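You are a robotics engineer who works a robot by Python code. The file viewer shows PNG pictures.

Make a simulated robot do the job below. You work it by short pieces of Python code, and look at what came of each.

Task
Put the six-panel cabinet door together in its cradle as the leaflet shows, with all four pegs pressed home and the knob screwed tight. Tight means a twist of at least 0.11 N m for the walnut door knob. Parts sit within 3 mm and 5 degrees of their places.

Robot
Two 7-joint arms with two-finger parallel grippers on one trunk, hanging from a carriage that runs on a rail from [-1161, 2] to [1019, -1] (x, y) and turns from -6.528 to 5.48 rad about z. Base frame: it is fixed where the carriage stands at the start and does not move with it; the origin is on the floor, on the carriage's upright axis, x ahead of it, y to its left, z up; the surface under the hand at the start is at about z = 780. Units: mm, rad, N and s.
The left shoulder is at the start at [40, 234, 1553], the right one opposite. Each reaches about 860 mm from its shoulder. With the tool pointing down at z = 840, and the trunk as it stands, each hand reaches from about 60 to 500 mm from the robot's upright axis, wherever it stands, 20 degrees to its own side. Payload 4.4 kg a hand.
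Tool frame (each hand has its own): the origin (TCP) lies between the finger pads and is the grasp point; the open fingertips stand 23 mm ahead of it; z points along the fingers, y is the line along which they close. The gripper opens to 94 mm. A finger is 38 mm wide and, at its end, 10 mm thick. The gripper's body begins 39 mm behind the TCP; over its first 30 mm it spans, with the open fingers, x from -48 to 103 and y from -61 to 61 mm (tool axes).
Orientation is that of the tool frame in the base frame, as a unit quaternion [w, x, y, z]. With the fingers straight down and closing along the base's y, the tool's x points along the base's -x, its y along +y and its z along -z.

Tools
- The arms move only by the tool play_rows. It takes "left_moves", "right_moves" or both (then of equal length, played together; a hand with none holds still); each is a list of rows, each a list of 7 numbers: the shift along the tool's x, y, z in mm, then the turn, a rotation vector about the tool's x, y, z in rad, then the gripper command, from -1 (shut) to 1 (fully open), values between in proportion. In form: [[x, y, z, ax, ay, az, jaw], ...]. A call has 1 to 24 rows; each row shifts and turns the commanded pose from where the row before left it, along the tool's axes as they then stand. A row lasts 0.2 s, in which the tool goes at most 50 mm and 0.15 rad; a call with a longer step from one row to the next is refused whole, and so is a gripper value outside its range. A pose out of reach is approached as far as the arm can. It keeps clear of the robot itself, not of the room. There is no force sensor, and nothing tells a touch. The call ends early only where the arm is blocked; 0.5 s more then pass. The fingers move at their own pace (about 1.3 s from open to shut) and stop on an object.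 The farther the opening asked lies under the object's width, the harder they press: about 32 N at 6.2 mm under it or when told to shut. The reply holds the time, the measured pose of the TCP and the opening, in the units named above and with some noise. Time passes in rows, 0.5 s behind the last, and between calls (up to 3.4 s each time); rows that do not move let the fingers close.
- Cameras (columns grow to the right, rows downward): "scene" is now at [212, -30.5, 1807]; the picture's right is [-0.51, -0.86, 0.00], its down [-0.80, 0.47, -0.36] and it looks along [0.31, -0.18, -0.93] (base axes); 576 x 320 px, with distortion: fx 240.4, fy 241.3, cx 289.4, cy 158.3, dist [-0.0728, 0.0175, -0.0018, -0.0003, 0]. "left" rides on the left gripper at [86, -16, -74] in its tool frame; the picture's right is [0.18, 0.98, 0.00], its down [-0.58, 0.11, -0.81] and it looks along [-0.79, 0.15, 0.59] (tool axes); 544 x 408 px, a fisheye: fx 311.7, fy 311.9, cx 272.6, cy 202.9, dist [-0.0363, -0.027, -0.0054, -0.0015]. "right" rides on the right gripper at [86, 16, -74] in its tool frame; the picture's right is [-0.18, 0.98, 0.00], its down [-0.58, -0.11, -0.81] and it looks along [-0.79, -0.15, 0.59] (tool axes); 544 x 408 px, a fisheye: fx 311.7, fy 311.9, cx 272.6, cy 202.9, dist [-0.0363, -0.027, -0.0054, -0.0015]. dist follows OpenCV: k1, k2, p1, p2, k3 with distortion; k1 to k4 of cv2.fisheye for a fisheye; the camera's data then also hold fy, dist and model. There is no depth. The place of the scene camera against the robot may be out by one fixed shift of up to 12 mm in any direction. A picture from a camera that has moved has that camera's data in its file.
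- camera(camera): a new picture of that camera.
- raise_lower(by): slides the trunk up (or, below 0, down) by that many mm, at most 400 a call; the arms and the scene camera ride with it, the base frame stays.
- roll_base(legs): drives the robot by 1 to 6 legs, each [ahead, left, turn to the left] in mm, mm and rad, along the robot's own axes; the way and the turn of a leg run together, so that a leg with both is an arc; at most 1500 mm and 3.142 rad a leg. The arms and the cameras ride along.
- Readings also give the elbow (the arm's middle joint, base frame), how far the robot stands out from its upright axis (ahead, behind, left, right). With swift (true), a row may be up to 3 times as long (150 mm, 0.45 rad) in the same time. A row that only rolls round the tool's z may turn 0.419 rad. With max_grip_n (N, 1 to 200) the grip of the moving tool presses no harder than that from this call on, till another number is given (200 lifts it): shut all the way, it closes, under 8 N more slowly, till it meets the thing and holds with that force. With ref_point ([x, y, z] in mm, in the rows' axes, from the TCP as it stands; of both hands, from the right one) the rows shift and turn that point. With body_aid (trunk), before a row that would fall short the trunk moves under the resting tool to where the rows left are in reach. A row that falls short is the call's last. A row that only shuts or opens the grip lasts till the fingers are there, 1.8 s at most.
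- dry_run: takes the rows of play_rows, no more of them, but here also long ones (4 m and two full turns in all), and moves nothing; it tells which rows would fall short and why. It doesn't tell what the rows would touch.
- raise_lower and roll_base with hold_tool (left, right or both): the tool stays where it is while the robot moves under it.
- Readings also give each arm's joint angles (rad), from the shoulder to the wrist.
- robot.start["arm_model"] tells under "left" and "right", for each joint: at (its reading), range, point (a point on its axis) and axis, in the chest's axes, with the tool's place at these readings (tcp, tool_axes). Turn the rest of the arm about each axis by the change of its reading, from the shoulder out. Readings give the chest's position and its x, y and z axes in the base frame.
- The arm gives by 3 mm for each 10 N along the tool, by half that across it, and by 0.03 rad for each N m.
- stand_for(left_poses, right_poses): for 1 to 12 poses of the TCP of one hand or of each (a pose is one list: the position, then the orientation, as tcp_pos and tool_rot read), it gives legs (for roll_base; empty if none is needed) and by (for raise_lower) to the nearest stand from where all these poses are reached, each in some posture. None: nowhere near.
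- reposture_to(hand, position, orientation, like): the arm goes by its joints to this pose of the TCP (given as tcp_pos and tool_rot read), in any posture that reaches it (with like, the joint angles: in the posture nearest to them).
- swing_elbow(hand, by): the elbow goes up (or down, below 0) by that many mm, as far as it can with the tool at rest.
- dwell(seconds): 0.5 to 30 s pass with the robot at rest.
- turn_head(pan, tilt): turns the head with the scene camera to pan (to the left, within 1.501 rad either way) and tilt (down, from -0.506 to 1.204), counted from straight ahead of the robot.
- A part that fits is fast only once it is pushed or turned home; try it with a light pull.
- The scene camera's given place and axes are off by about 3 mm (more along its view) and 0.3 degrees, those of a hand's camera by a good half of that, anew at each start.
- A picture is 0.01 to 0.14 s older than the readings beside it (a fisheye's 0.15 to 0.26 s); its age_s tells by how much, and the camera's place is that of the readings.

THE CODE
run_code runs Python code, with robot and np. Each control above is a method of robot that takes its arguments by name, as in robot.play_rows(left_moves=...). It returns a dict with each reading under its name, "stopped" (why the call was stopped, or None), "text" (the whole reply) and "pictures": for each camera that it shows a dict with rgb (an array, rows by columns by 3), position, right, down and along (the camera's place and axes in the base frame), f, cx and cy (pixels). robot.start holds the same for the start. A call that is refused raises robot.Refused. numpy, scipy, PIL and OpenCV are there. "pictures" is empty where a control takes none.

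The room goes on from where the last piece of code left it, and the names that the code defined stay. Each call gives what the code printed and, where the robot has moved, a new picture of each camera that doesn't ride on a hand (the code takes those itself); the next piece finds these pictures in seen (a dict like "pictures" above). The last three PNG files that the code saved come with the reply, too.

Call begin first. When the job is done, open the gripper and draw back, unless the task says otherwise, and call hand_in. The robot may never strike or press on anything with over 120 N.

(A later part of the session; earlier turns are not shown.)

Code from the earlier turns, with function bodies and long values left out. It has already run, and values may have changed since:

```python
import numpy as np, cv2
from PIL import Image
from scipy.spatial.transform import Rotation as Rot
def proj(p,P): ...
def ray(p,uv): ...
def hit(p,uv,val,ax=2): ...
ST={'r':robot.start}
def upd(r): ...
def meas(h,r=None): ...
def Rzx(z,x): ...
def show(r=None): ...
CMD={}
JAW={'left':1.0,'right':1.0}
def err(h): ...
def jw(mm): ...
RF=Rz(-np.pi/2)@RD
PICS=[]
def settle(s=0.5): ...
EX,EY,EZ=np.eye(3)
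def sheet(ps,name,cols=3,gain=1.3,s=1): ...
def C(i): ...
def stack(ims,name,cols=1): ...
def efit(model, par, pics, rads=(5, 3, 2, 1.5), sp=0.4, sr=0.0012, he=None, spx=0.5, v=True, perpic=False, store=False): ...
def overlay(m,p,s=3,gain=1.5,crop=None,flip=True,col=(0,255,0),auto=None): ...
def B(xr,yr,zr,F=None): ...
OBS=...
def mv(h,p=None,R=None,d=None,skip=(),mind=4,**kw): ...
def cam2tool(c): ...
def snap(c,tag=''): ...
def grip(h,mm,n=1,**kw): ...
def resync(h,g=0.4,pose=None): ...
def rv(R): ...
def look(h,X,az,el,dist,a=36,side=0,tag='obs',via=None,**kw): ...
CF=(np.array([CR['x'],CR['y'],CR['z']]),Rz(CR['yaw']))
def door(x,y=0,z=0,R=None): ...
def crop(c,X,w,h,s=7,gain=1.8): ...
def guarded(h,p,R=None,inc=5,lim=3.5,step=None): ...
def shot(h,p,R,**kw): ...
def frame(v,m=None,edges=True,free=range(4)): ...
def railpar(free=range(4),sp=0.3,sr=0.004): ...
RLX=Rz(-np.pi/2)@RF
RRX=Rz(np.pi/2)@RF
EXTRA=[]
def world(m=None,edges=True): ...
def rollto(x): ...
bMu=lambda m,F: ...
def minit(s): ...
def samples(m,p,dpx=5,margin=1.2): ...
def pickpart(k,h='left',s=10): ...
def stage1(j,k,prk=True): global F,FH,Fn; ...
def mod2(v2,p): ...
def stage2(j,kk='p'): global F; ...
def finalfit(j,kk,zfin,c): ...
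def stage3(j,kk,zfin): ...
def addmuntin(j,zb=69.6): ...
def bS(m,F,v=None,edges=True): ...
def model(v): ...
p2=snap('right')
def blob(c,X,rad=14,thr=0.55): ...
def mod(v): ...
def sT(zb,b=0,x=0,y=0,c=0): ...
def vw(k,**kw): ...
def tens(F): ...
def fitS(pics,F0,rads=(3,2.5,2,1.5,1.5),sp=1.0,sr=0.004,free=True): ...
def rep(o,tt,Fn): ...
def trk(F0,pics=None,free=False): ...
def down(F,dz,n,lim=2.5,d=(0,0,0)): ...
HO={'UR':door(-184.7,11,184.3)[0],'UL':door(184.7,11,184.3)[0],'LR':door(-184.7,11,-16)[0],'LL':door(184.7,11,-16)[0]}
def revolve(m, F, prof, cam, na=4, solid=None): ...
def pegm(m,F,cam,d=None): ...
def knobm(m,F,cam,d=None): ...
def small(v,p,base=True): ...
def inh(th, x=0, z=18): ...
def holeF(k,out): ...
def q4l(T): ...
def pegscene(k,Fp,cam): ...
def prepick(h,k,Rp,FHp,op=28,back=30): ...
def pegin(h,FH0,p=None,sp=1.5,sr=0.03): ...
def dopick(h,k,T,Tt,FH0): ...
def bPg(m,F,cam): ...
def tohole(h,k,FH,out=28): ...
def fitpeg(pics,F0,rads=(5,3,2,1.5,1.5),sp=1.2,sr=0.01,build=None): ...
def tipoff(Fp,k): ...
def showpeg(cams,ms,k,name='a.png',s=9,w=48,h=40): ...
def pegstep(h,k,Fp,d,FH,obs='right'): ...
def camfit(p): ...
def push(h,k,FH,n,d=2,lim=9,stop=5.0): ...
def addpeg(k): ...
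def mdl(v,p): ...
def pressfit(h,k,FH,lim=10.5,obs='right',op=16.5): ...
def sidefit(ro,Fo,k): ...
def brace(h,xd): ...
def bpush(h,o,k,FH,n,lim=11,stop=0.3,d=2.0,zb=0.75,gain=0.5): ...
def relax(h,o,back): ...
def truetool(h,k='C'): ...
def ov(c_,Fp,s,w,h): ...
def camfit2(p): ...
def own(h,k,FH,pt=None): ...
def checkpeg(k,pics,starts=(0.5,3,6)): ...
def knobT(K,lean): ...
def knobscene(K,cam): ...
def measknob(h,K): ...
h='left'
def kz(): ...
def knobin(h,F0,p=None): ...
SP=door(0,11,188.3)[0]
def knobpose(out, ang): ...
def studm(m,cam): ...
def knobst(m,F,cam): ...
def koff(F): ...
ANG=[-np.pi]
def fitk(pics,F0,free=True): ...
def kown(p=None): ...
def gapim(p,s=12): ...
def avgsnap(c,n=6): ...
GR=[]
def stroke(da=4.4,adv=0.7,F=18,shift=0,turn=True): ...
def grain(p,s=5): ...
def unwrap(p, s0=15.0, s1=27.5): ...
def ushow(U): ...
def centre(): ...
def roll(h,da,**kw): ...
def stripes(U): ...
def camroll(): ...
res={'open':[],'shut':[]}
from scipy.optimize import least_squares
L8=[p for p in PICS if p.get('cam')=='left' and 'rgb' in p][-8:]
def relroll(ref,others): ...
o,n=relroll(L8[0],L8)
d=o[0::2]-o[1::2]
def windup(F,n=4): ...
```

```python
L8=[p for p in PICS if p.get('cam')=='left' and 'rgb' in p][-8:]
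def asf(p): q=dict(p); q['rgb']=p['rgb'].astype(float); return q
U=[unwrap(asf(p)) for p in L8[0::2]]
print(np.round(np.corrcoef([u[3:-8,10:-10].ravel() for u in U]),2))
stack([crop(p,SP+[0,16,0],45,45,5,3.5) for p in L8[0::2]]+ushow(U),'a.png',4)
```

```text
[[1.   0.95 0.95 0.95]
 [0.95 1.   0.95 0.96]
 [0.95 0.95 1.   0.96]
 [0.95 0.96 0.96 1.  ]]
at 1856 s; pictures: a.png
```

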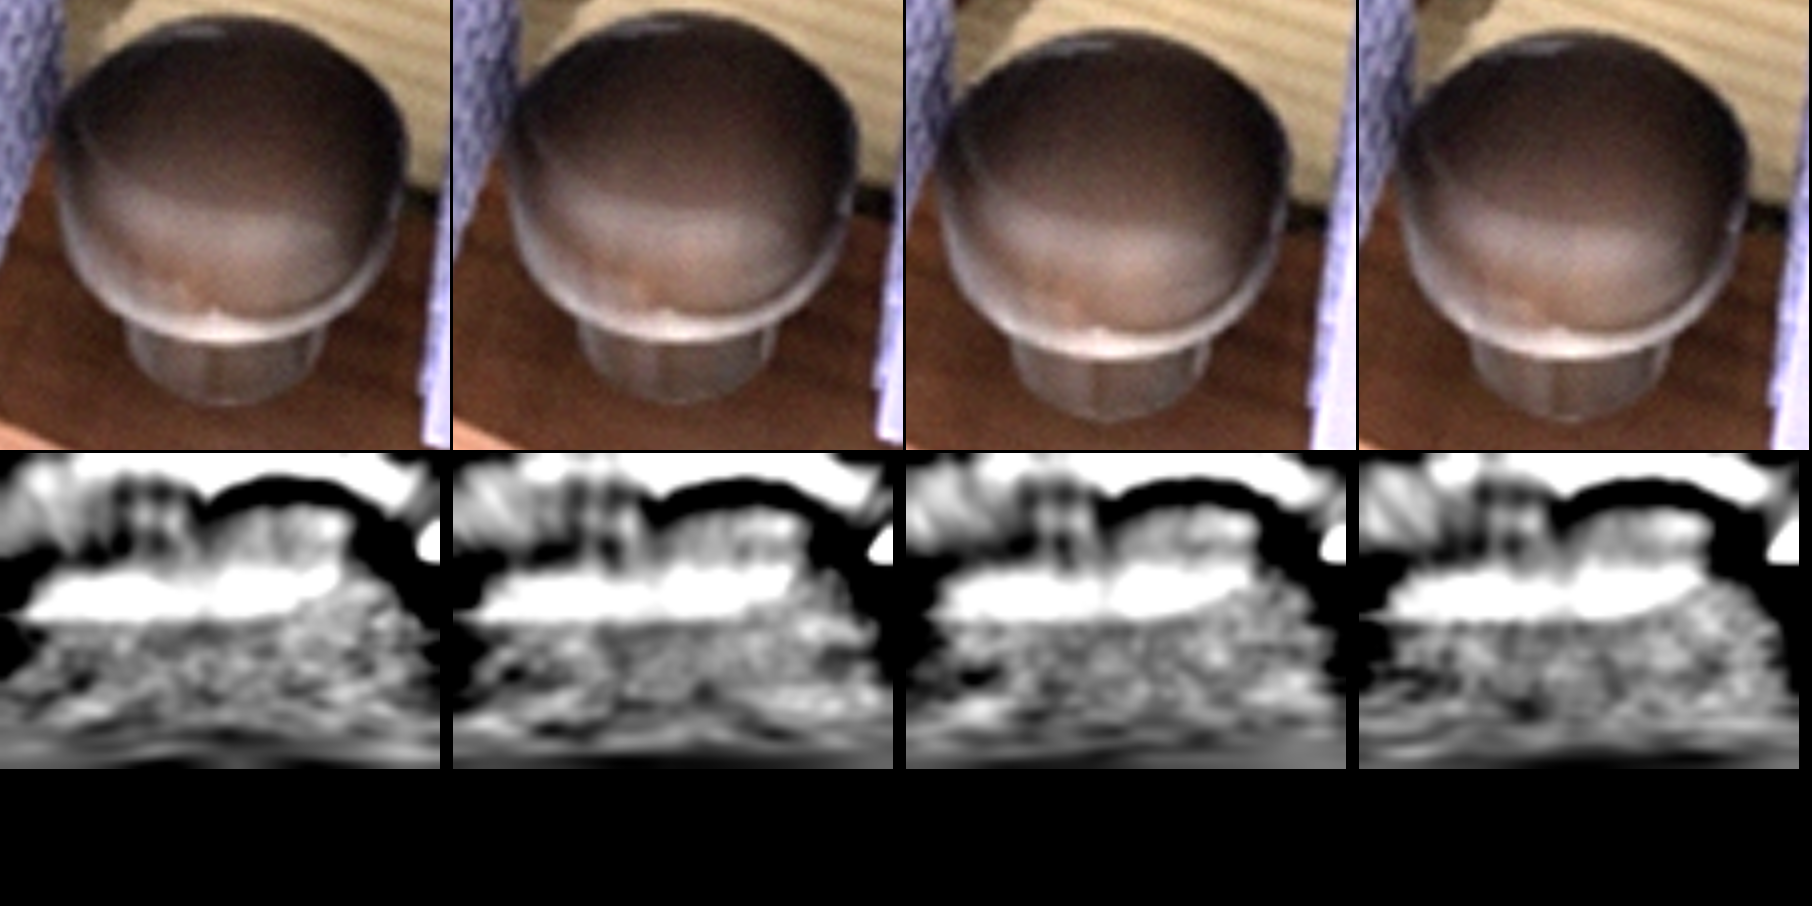

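```python
def rec():
    JAW[h]=jw(38); upd(robot.play_rows(left_moves=[[0,0,0,0,0,0,JAW[h]]])); roll(h,-1.9-ANG[0],st=0.3); settle(1.0); return avgsnap('left',10)
def twist(da,F):
    JAW[h]=jw(0); upd(robot.play_rows(left_moves=[[0,0,0,0,0,0,JAW[h]]]*4,max_grip_n=F)); roll(h,da,st=0.1); print('twisted',da,'opening',ST['r']['left_opening'],*err(h))
R_=[rec()]; twist(1.0,24); R_.append(rec()); twist(0.7,24); R_.append(rec())
def regdiff(a,b):
    f=lambda p:np.log(p['rgb'][95:195,220:320,0].astype(np.float32)+4); A,B_=f(a),f(b)
    hp=lambda g:cv2.GaussianBlur(g,(0,0),0.7)-cv2.GaussianBlur(g,(0,0),4)
    mk=np.zeros((100,100),np.uint8); cv2.circle(mk,(49,50),30,255,-1); W=np.eye(2,3,dtype=np.float32)
    _,W=cv2.findTransformECC(cv2.GaussianBlur(A,(0,0),1),cv2.GaussianBlur(B_,(0,0),1),W,cv2.MOTION_TRANSLATION,(3,60,1e-5),mk)
    Bw=cv2.warpAffine(B_,W,(100,100),flags=cv2.INTER_CUBIC|cv2.WARP_INVERSE_MAP); D=hp(A)-hp(Bw)
    return np.dstack([cv2.resize(np.clip(128+D[::-1,::-1]*2500,0,255).astype(np.uint8),None,fx=4.5,fy=4.5,interpolation=cv2.INTER_CUBIC)]*3)
G_=[g[0] for g in GR]
stack([regdiff(G_[i],G_[i+1]) for i in (0,1,2)]+[regdiff(G_[4],G_[5]),regdiff(G_[5],G_[6]),regdiff(R_[0],R_[1]),regdiff(R_[1],R_[2]),regdiff(R_[0],R_[2])],'a.png',4)
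```

```text
twisted 1.0 opening 26.8 [-0.5  0.7  0.5] [-0.002 -0.011  0.002]
twisted 0.7 opening 27.0 [-1.8  0.6  0.2] [ 0.003 -0.     0.003]
at 1873 s; pictures: scene, a.png
```

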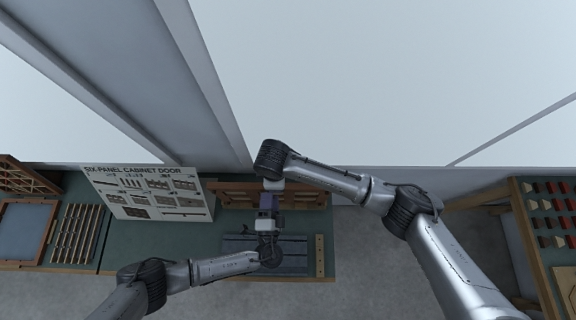

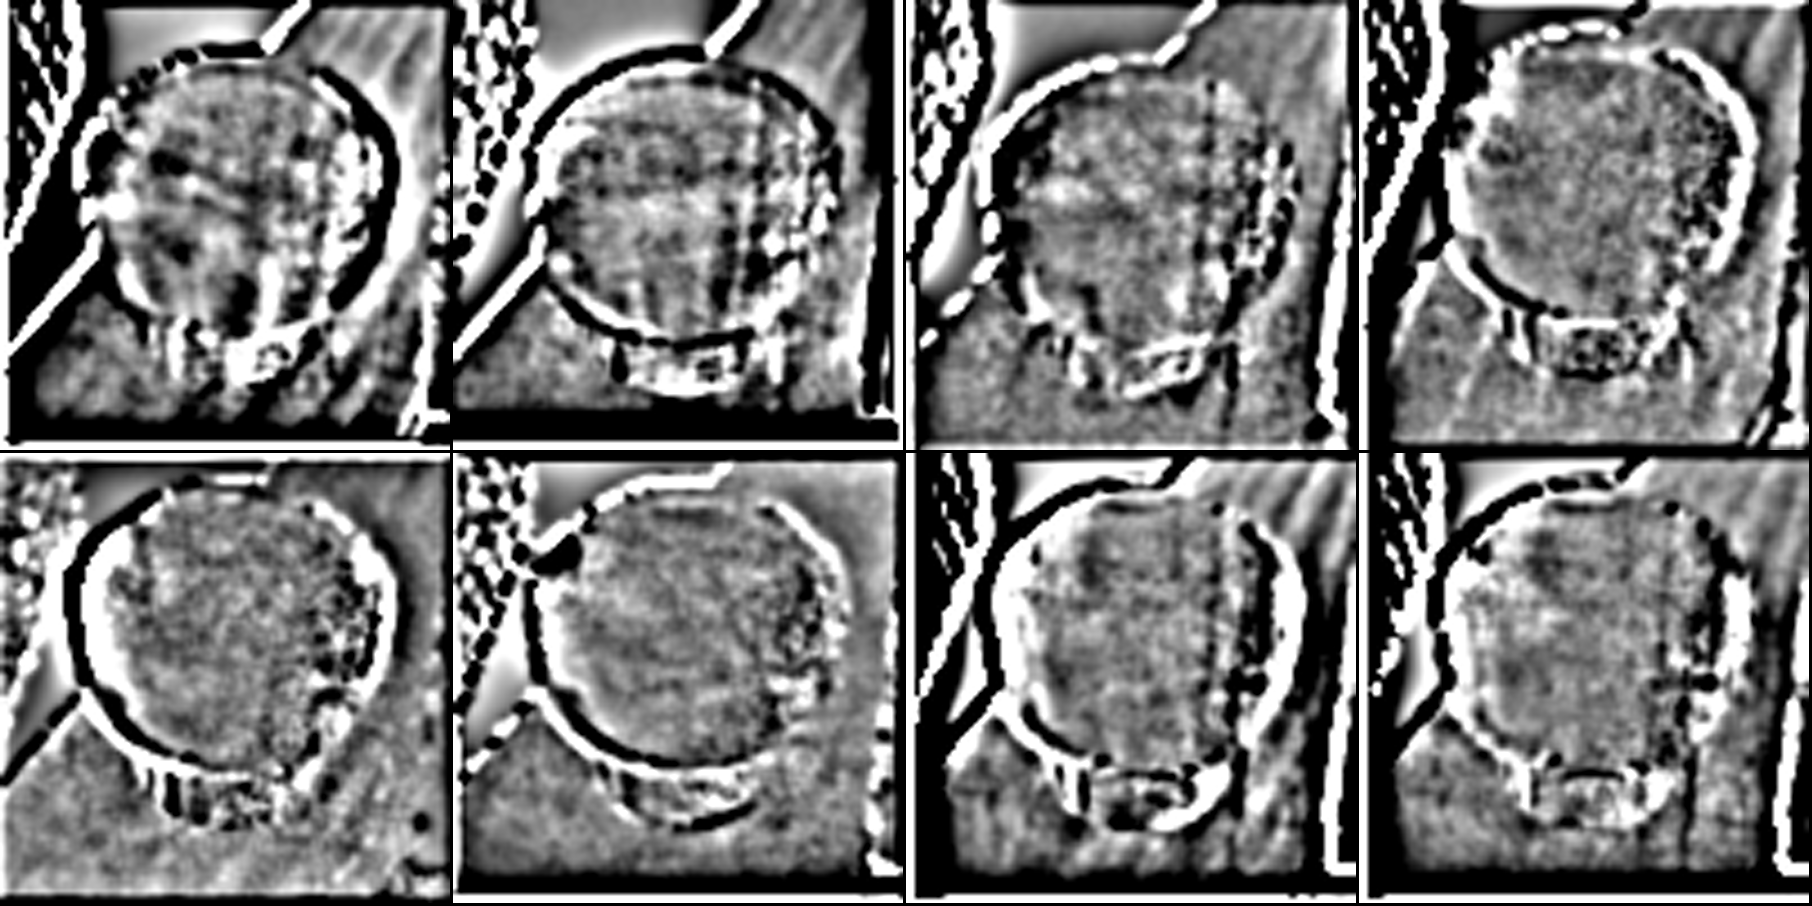

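```python
grip(h,50,max_grip_n=200); resync(h,1.0); guarded(h,CMD[h][0]+[0,45,0],inc=12)
OBS['dknob']=B((-14,14),(11,41),(174.3,202.3),CF); OBS.pop('stud')
mv(h,d=[60,50,0],v=False)
grip('right',94); mv('right',[270,-421,1098],v=False,mind=8); settle(); e1=avgsnap('right',5)
q=dict(e1); q['rgb']=np.clip(e1['rgb'],0,255).astype(np.uint8); cam=C(q)['position']; K=(SP,CF[1]@Rzx(EY,EZ))
def mdl(v,p):
    m=world(); knobm(m,(K[0]+[v['x'],v['y'],v['z']],K[1]),cam); return m
v,cams,ms=efit(mdl,dict(x=(0,.5),y=(0,1.5),z=(0.5,.3)),[q],rads=(5,3,2,1.5,1.5),sp=1.2,sr=0.003,perpic=True)
stack([crop(q,SP+[0,12,0],44,40,10,1.8),overlay(ms[0],cams[0],10,1.8,auto=(SP+[0,12,0],44,40))],'a.png',2)
```

```text
left opening 50.4 err [-0.6  0.9  1. ] [ 0.003 -0.014  0.004]
left at [ 257.7 -326.7 1039.6] err [ 0.  -0.9 -1.7] [-0. -0. -0.]
right opening 93.8 err [ 0.2 -1.   0.1] [-0.003 -0.001 -0.001]
x=0.12(0.41)  y=-0.20(0.14)  z=0.65(0.28)
   pic (803, 254, 0.43) dp [-0.26 -0.19 -0.06] [ 1.6 -0.9 -0.8]
at 1880 s; pictures: scene, a.png
```

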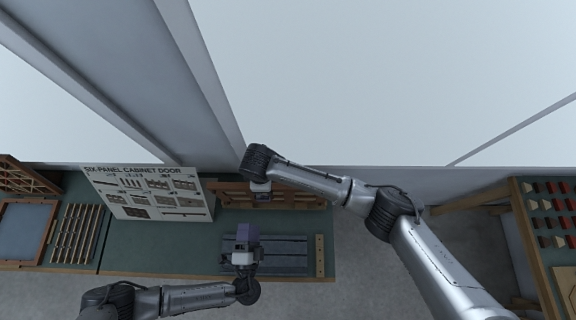

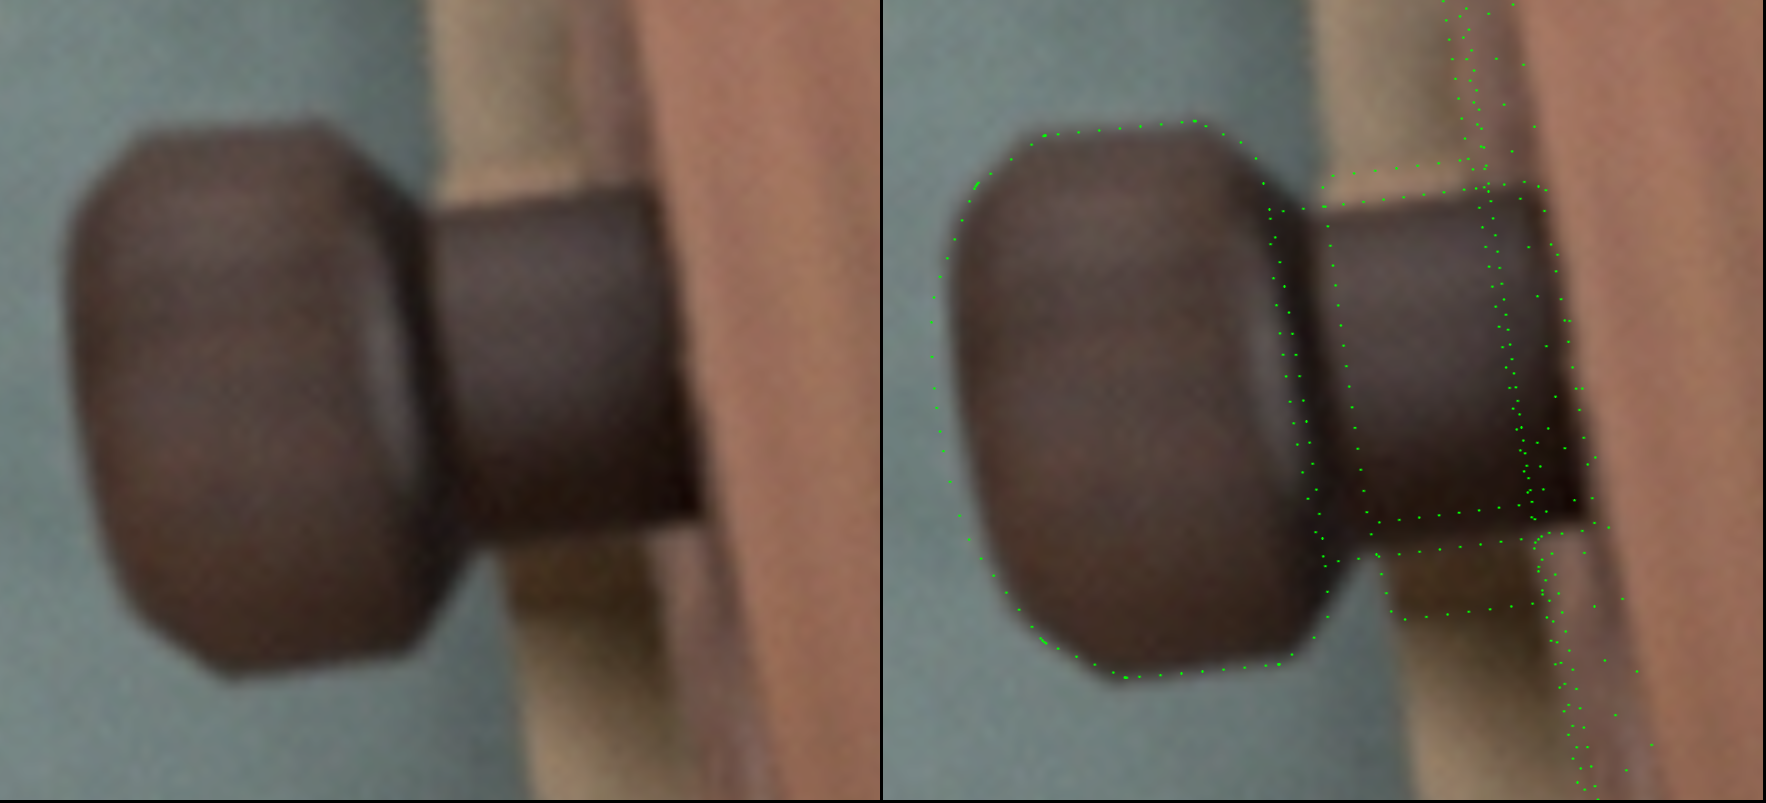

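```python
mv('right',d=[0,0,35],v=False); mv('right',[150,-300,1130],v=False); mv('right',[60,-240,1080],RF,v=False); resync('right',0.5)
mv('left',[380,-240,1060],v=False); mv('left',[400,-240,1080],RF,v=False); resync('left',0.5); grip('left',94)
f1=look('right',door(-120,11,85)[0],8,12,340,mind=14); f2=look('left',door(120,11,85)[0],-5,12,340,mind=14)
def full(v,p):
    cam=C(p)['position']; m=frame(v,None,True,free=range(4))
    for f in EXTRA: f(m,True)
    for k in HO: pegm(m,holeF(k,v[k]),cam)
    return knobm(m,(SP+[0,0,0.5],CF[1]@Rzx(EY,EZ)),cam)
par=railpar(sp=0.3,sr=0.004); par.update({k:(0,1) for k in HO})
v,cams,ms=efit(full,par,[f1,f2],rads=(4,3,2,1.5,1.5),sp=1.2,sr=0.003,perpic=True)
stack([overlay(ms[1],cams[1],2.9,1.5,(110,0,440,250)),overlay(ms[0],cams[0],2.9,1.5,(110,0,440,250))],'a.png',2)
sheet([f2,f1],'b.png',2,1.4,1.7)
```

```text
left opening 93.7 err [ 0.2 -1.2 -0.8] [-0.002  0.001 -0.   ]
x0=0.04(0.22)  y0=-0.04(0.26)  a0=0.0006(0.0032)  b0=0.0003(0.0023)  x1=-0.11(0.20)  y1=0.05(0.25)  a1=-0.0006(0.0037)  b1=-0.0009(0.0024)  x2=0.12(0.20)  y2=-0.02(0.25)  a2=0.0005(0.0036)  b2=0.0014(0.0024)  x3=0.16(0.21)  y3=-0.11(0.26)  a3=0.0006(0.0031)  b3=0.0008(0.0022)  UR=1.09(0.41)  UL=0.58(0.43)  LR=-0.22(0.54)  LL=0.08(0.45)
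   pic (808, 851, 0.36) dp [1.34 0.3  0.74] [-2.1 -0.4  0. ]
   pic (809, 919, 0.34) dp [0.73 0.01 0.12] [-2.3  0.3  0.2]
at 1895 s; pictures: scene, a.png, b.png
```

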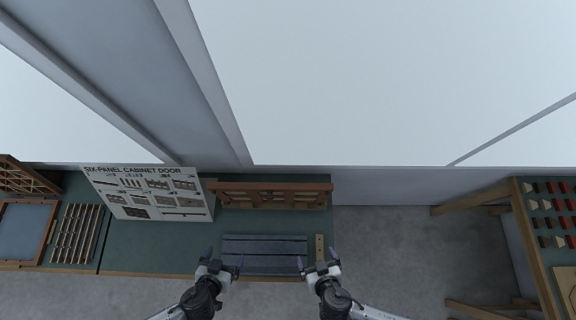

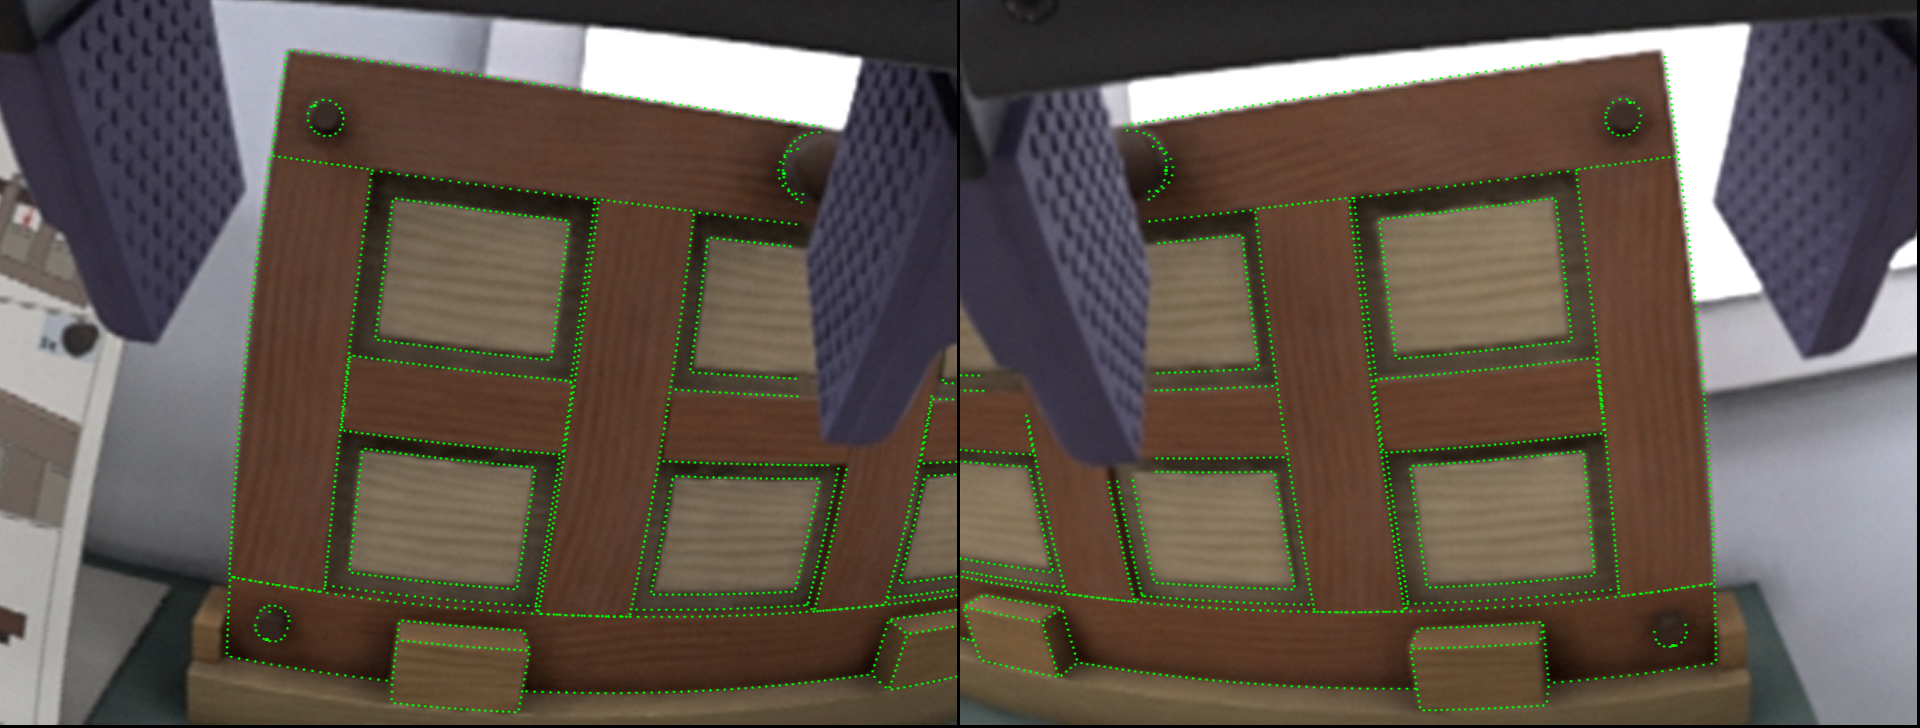

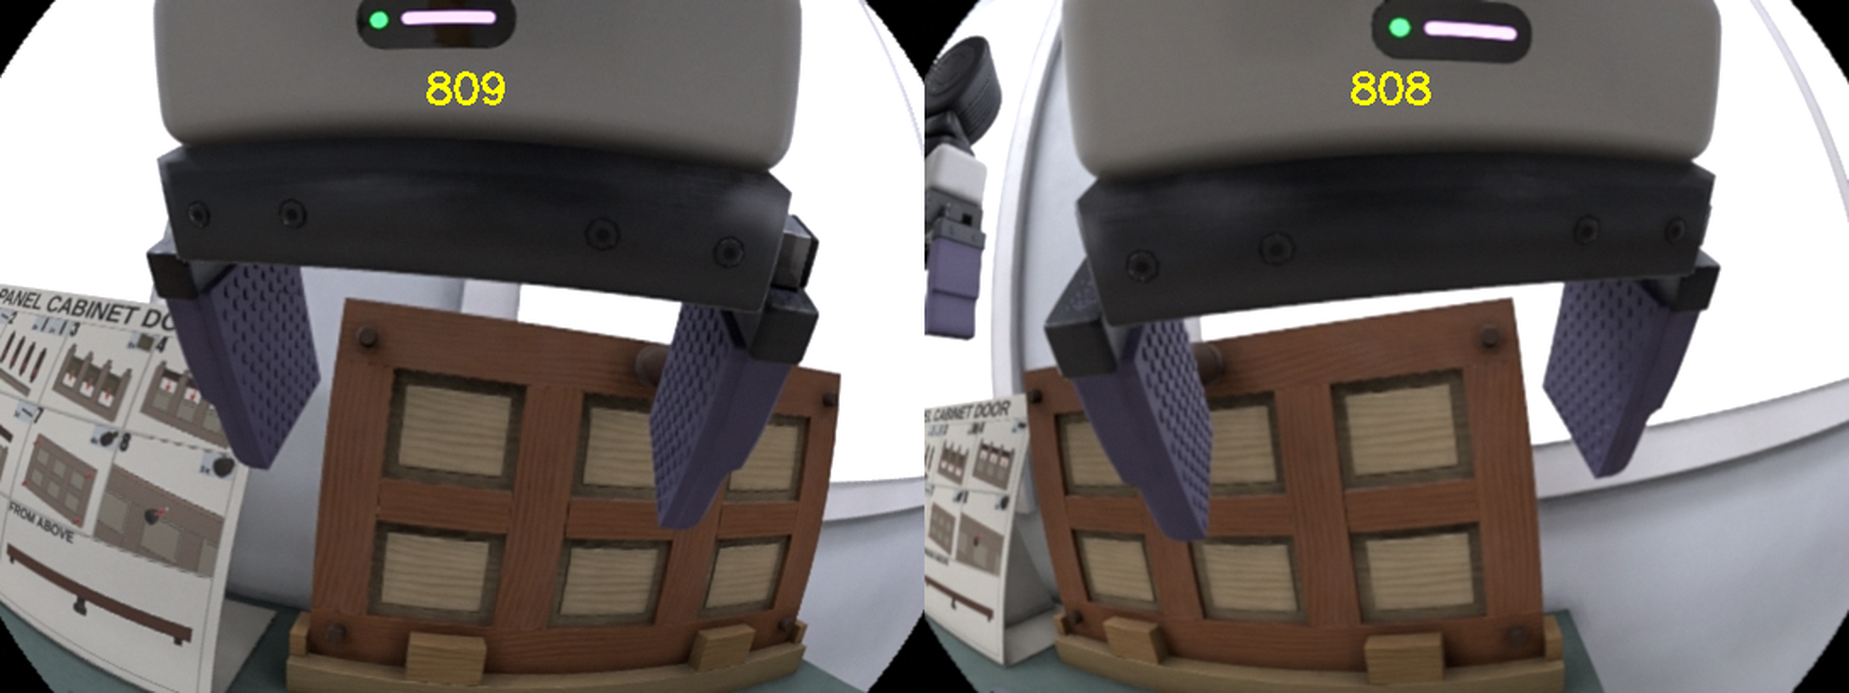

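```python
mv('right',[40,-260,1120],RF,v=False); mv('right',[60,-330,1135],RRX,v=False); resync('right',0.5); er=shot('right',[70,-418,1105],RRX,mind=10)
mv('left',[410,-260,1120],RF,v=False); mv('left',[440,-330,1135],RLX,v=False); resync('left',0.5); el_=shot('left',[445,-415,1105],RLX,mind=10)
for k,p in (('UR',er),('LR',er),('UL',el_),('LL',el_)): checkpeg(k,[p],starts=(0,2))
stack([crop(el_,HO['UL']+[0,4,0],22,20,14,1.8),crop(er,HO['UR']+[0,4,0],22,20,14,1.8),crop(el_,HO['LL']+[0,4,0],15,13.6,20.5,1.8),crop(er,HO['LR']+[0,4,0],15,13.6,20.5,1.8)],'a.png',2)
```

```text
UR head gap (score, mm) [(0.69, -0.09), (0.47, 1.96)]
LR head gap (score, mm) [(0.0, 0.0), (0.0, 2.0)]
UL head gap (score, mm) [(0.71, 0.03), (0.38, 1.26)]
LL head gap (score, mm) [(0.0, 0.0), (0.0, 2.0)]
at 1908 s; pictures: scene, a.png
```

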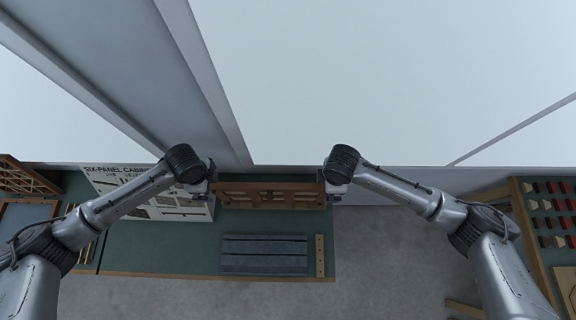

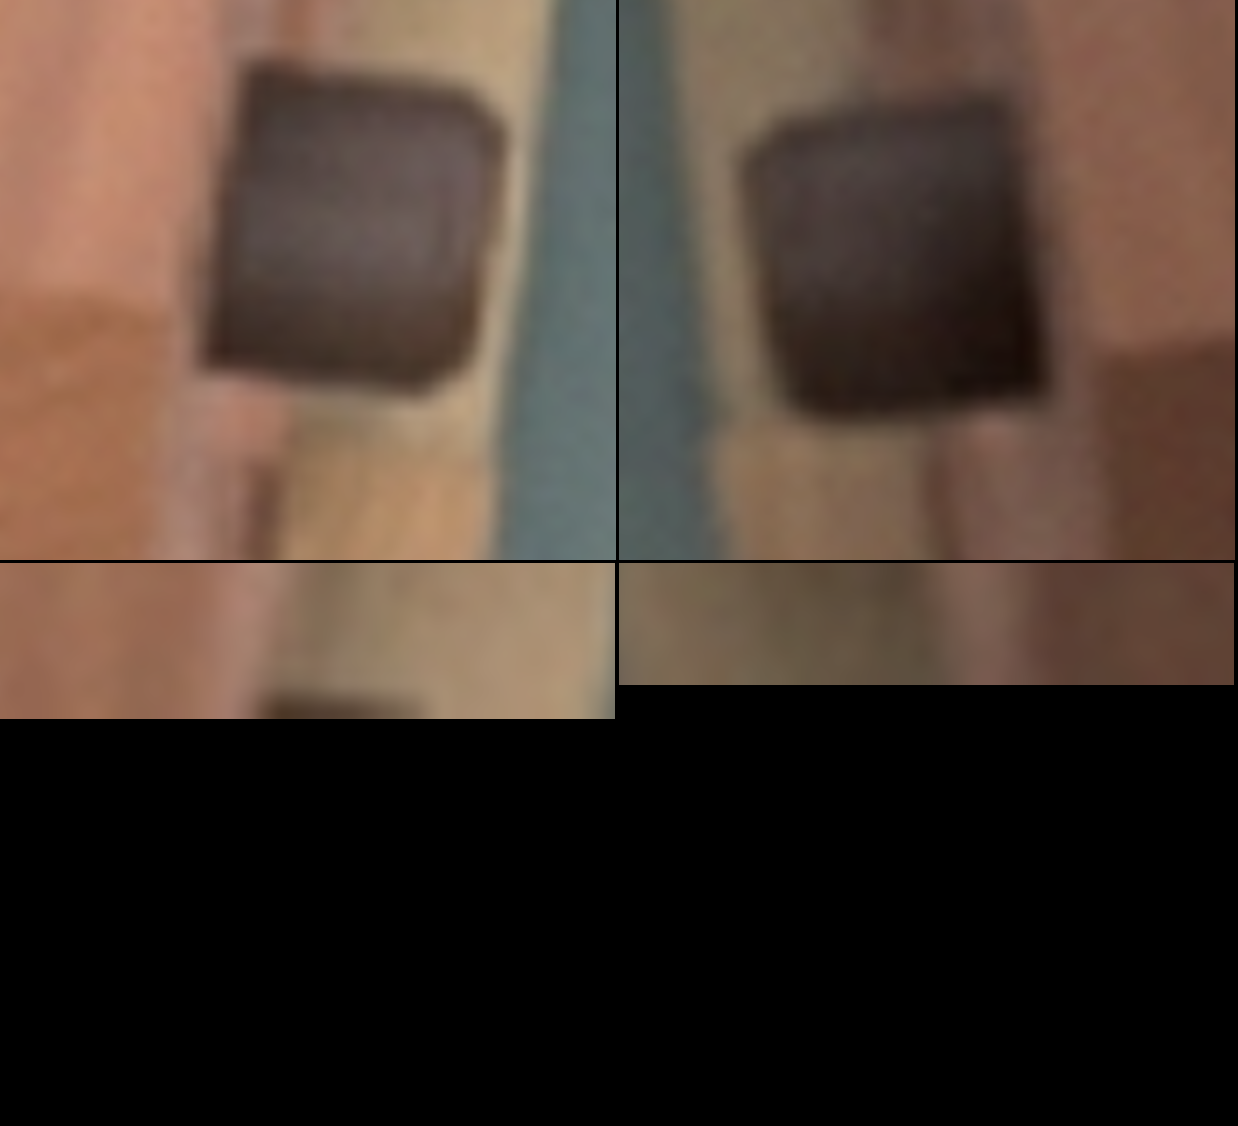

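```python
mv('left',[445,-300,1125],v=False); mv('left',[420,-200,1080],RF,v=False); resync('left',0.5)
mv('right',[50,-300,1125],v=False); mv('right',[-10,-260,1020],RF,v=False); resync('right',0.5)
p1=look('right',HO['LR']+[0,5,0],66,16,215,mind=14); c1,m1=checkpeg('LR',[p1],starts=(0,2))
mv('right',d=[-10,60,90],v=False); mv('right',[0,-200,1080],RF,v=False); resync('right',0.5)
p2=look('left',HO['LL']+[0,5,0],-48,22,235,mind=14); c2,m2=checkpeg('LL',[p2],starts=(0,2))
mv('left',d=[0,60,90],v=False); mv('left',[400,-200,1080],RF,v=False); resync('left',0.5); settle(2); show()
stack([overlay(m2[0],c2[0],12,1.9,auto=(HO['LL']+[0,5,0],32,26)),overlay(m1[0],c1[0],12,1.9,auto=(HO['LR']+[0,5,0],32,26))],'a.png',2)
sc=snap('scene'); Image.fromarray(crop(sc,[330,-330,850],150,70,5.5,1.4)).save('b.png')
```

```text
LR head gap (score, mm) [(0.54, -1.8), (0.54, -1.66)]
Traceback (most recent call last):
  File "code195", line 5, in <module>
    p2=look('left',HO['LL']+[0,5,0],-48,22,235,mind=14); c2,m2=checkpeg('LL',[p2],starts=(0,2))
  File "code28", line 10, in look
    mv(h,p,R,v=False,**kw); resync(h,0.3); settle(); return snap(h,tag)
    ~~^^^^^^^^^^^^^^^^^^^^
RuntimeError: too near: {'hand-leaflet': -2.2}
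at 1924 s; pictures: scene
```

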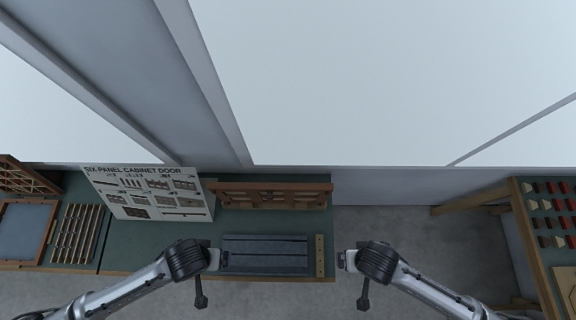

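```python
p2=look('left',HO['LL']+[0,5,0],42,25,260,mind=14); c2,m2=checkpeg('LL',[p2],starts=(0,2))
mv('left',d=[0,60,90],v=False); mv('left',[400,-200,1080],RF,v=False); resync('left',0.5); settle(2); show()
stack([overlay(m2[0],c2[0],12,1.9,auto=(HO['LL']+[0,5,0],32,26)),overlay(m1[0],c1[0],12,1.9,auto=(HO['LR']+[0,5,0],32,26))],'a.png',2)
sc=snap('scene'); Image.fromarray(crop(sc,[330,-330,850],150,70,5.5,1.4)).save('b.png')
```

```text
LL head gap (score, mm) [(0.84, -0.44), (0.44, 2.64)]
left [400.9, -198.4, 1079.7] [-0.001, 0.707, 0.707, -0.001] open 93.7 q [-0.122, 0.789, -0.845, 2.285, 0.386, -1.567, 1.031] elb [673.2, -20.8, 1272.6]
right [-2.3, -200.2, 1079.5] [0.0, 0.705, 0.709, 0.0] open 93.8 q [-0.127, 0.738, -0.85, 2.283, 0.349, -1.607, 1.04] elb [-276.6, -27.4, 1259.2]
base [189.4, -2.7, -1.564] chest [190.3, 0.1, 1551.5] out [266.0, 94.0, 564.0, 550.0] t 1931.2 stopped None
at 1931 s; pictures: scene, a.png, b.png
```

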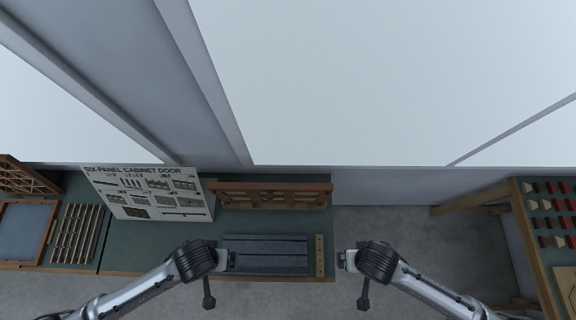

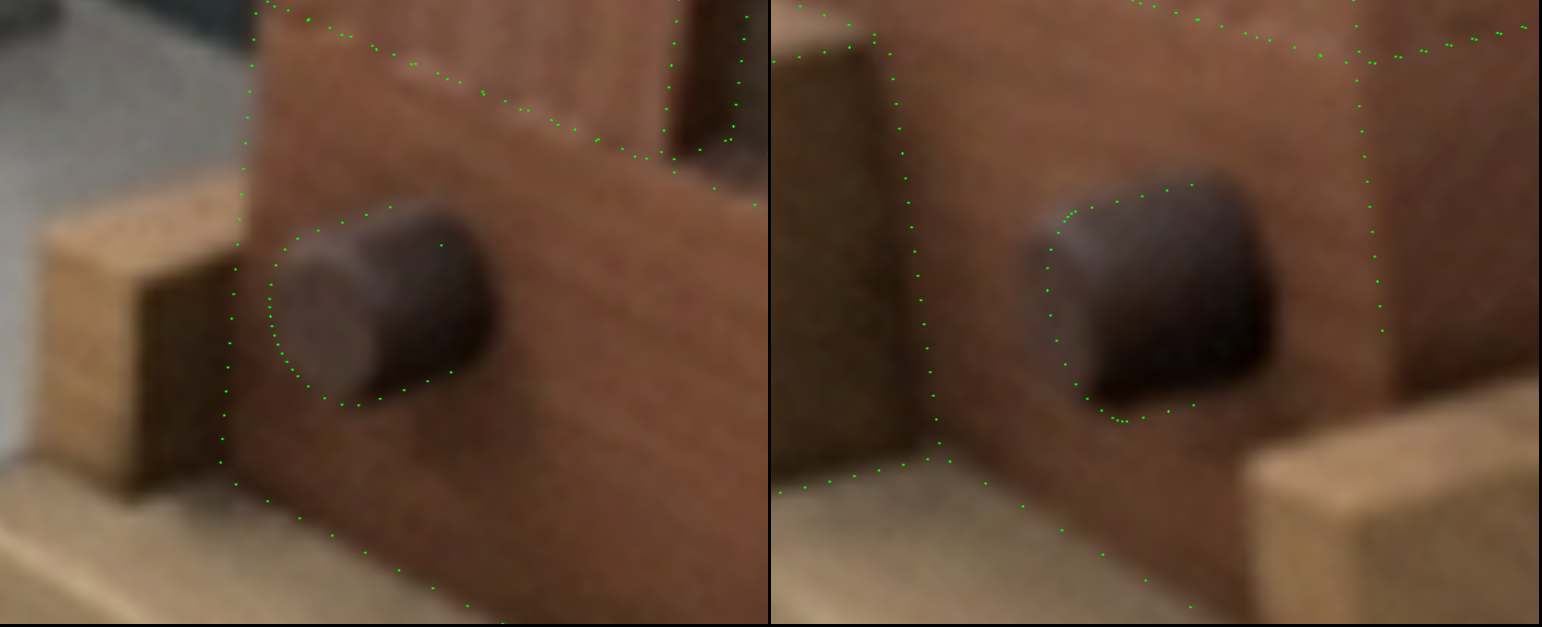

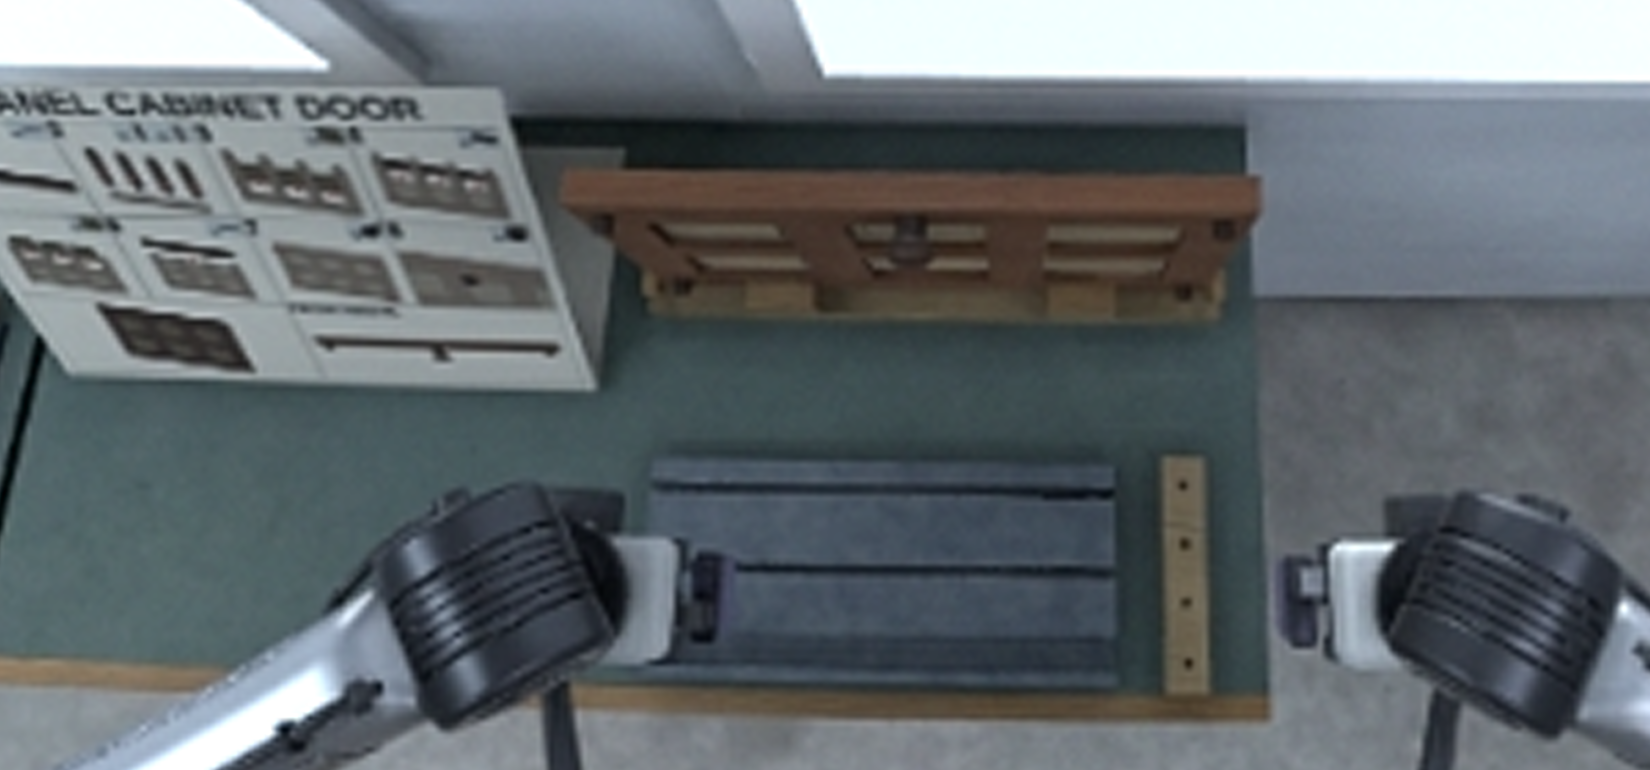

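Request:
hand_in()

```text
Handed in.
```

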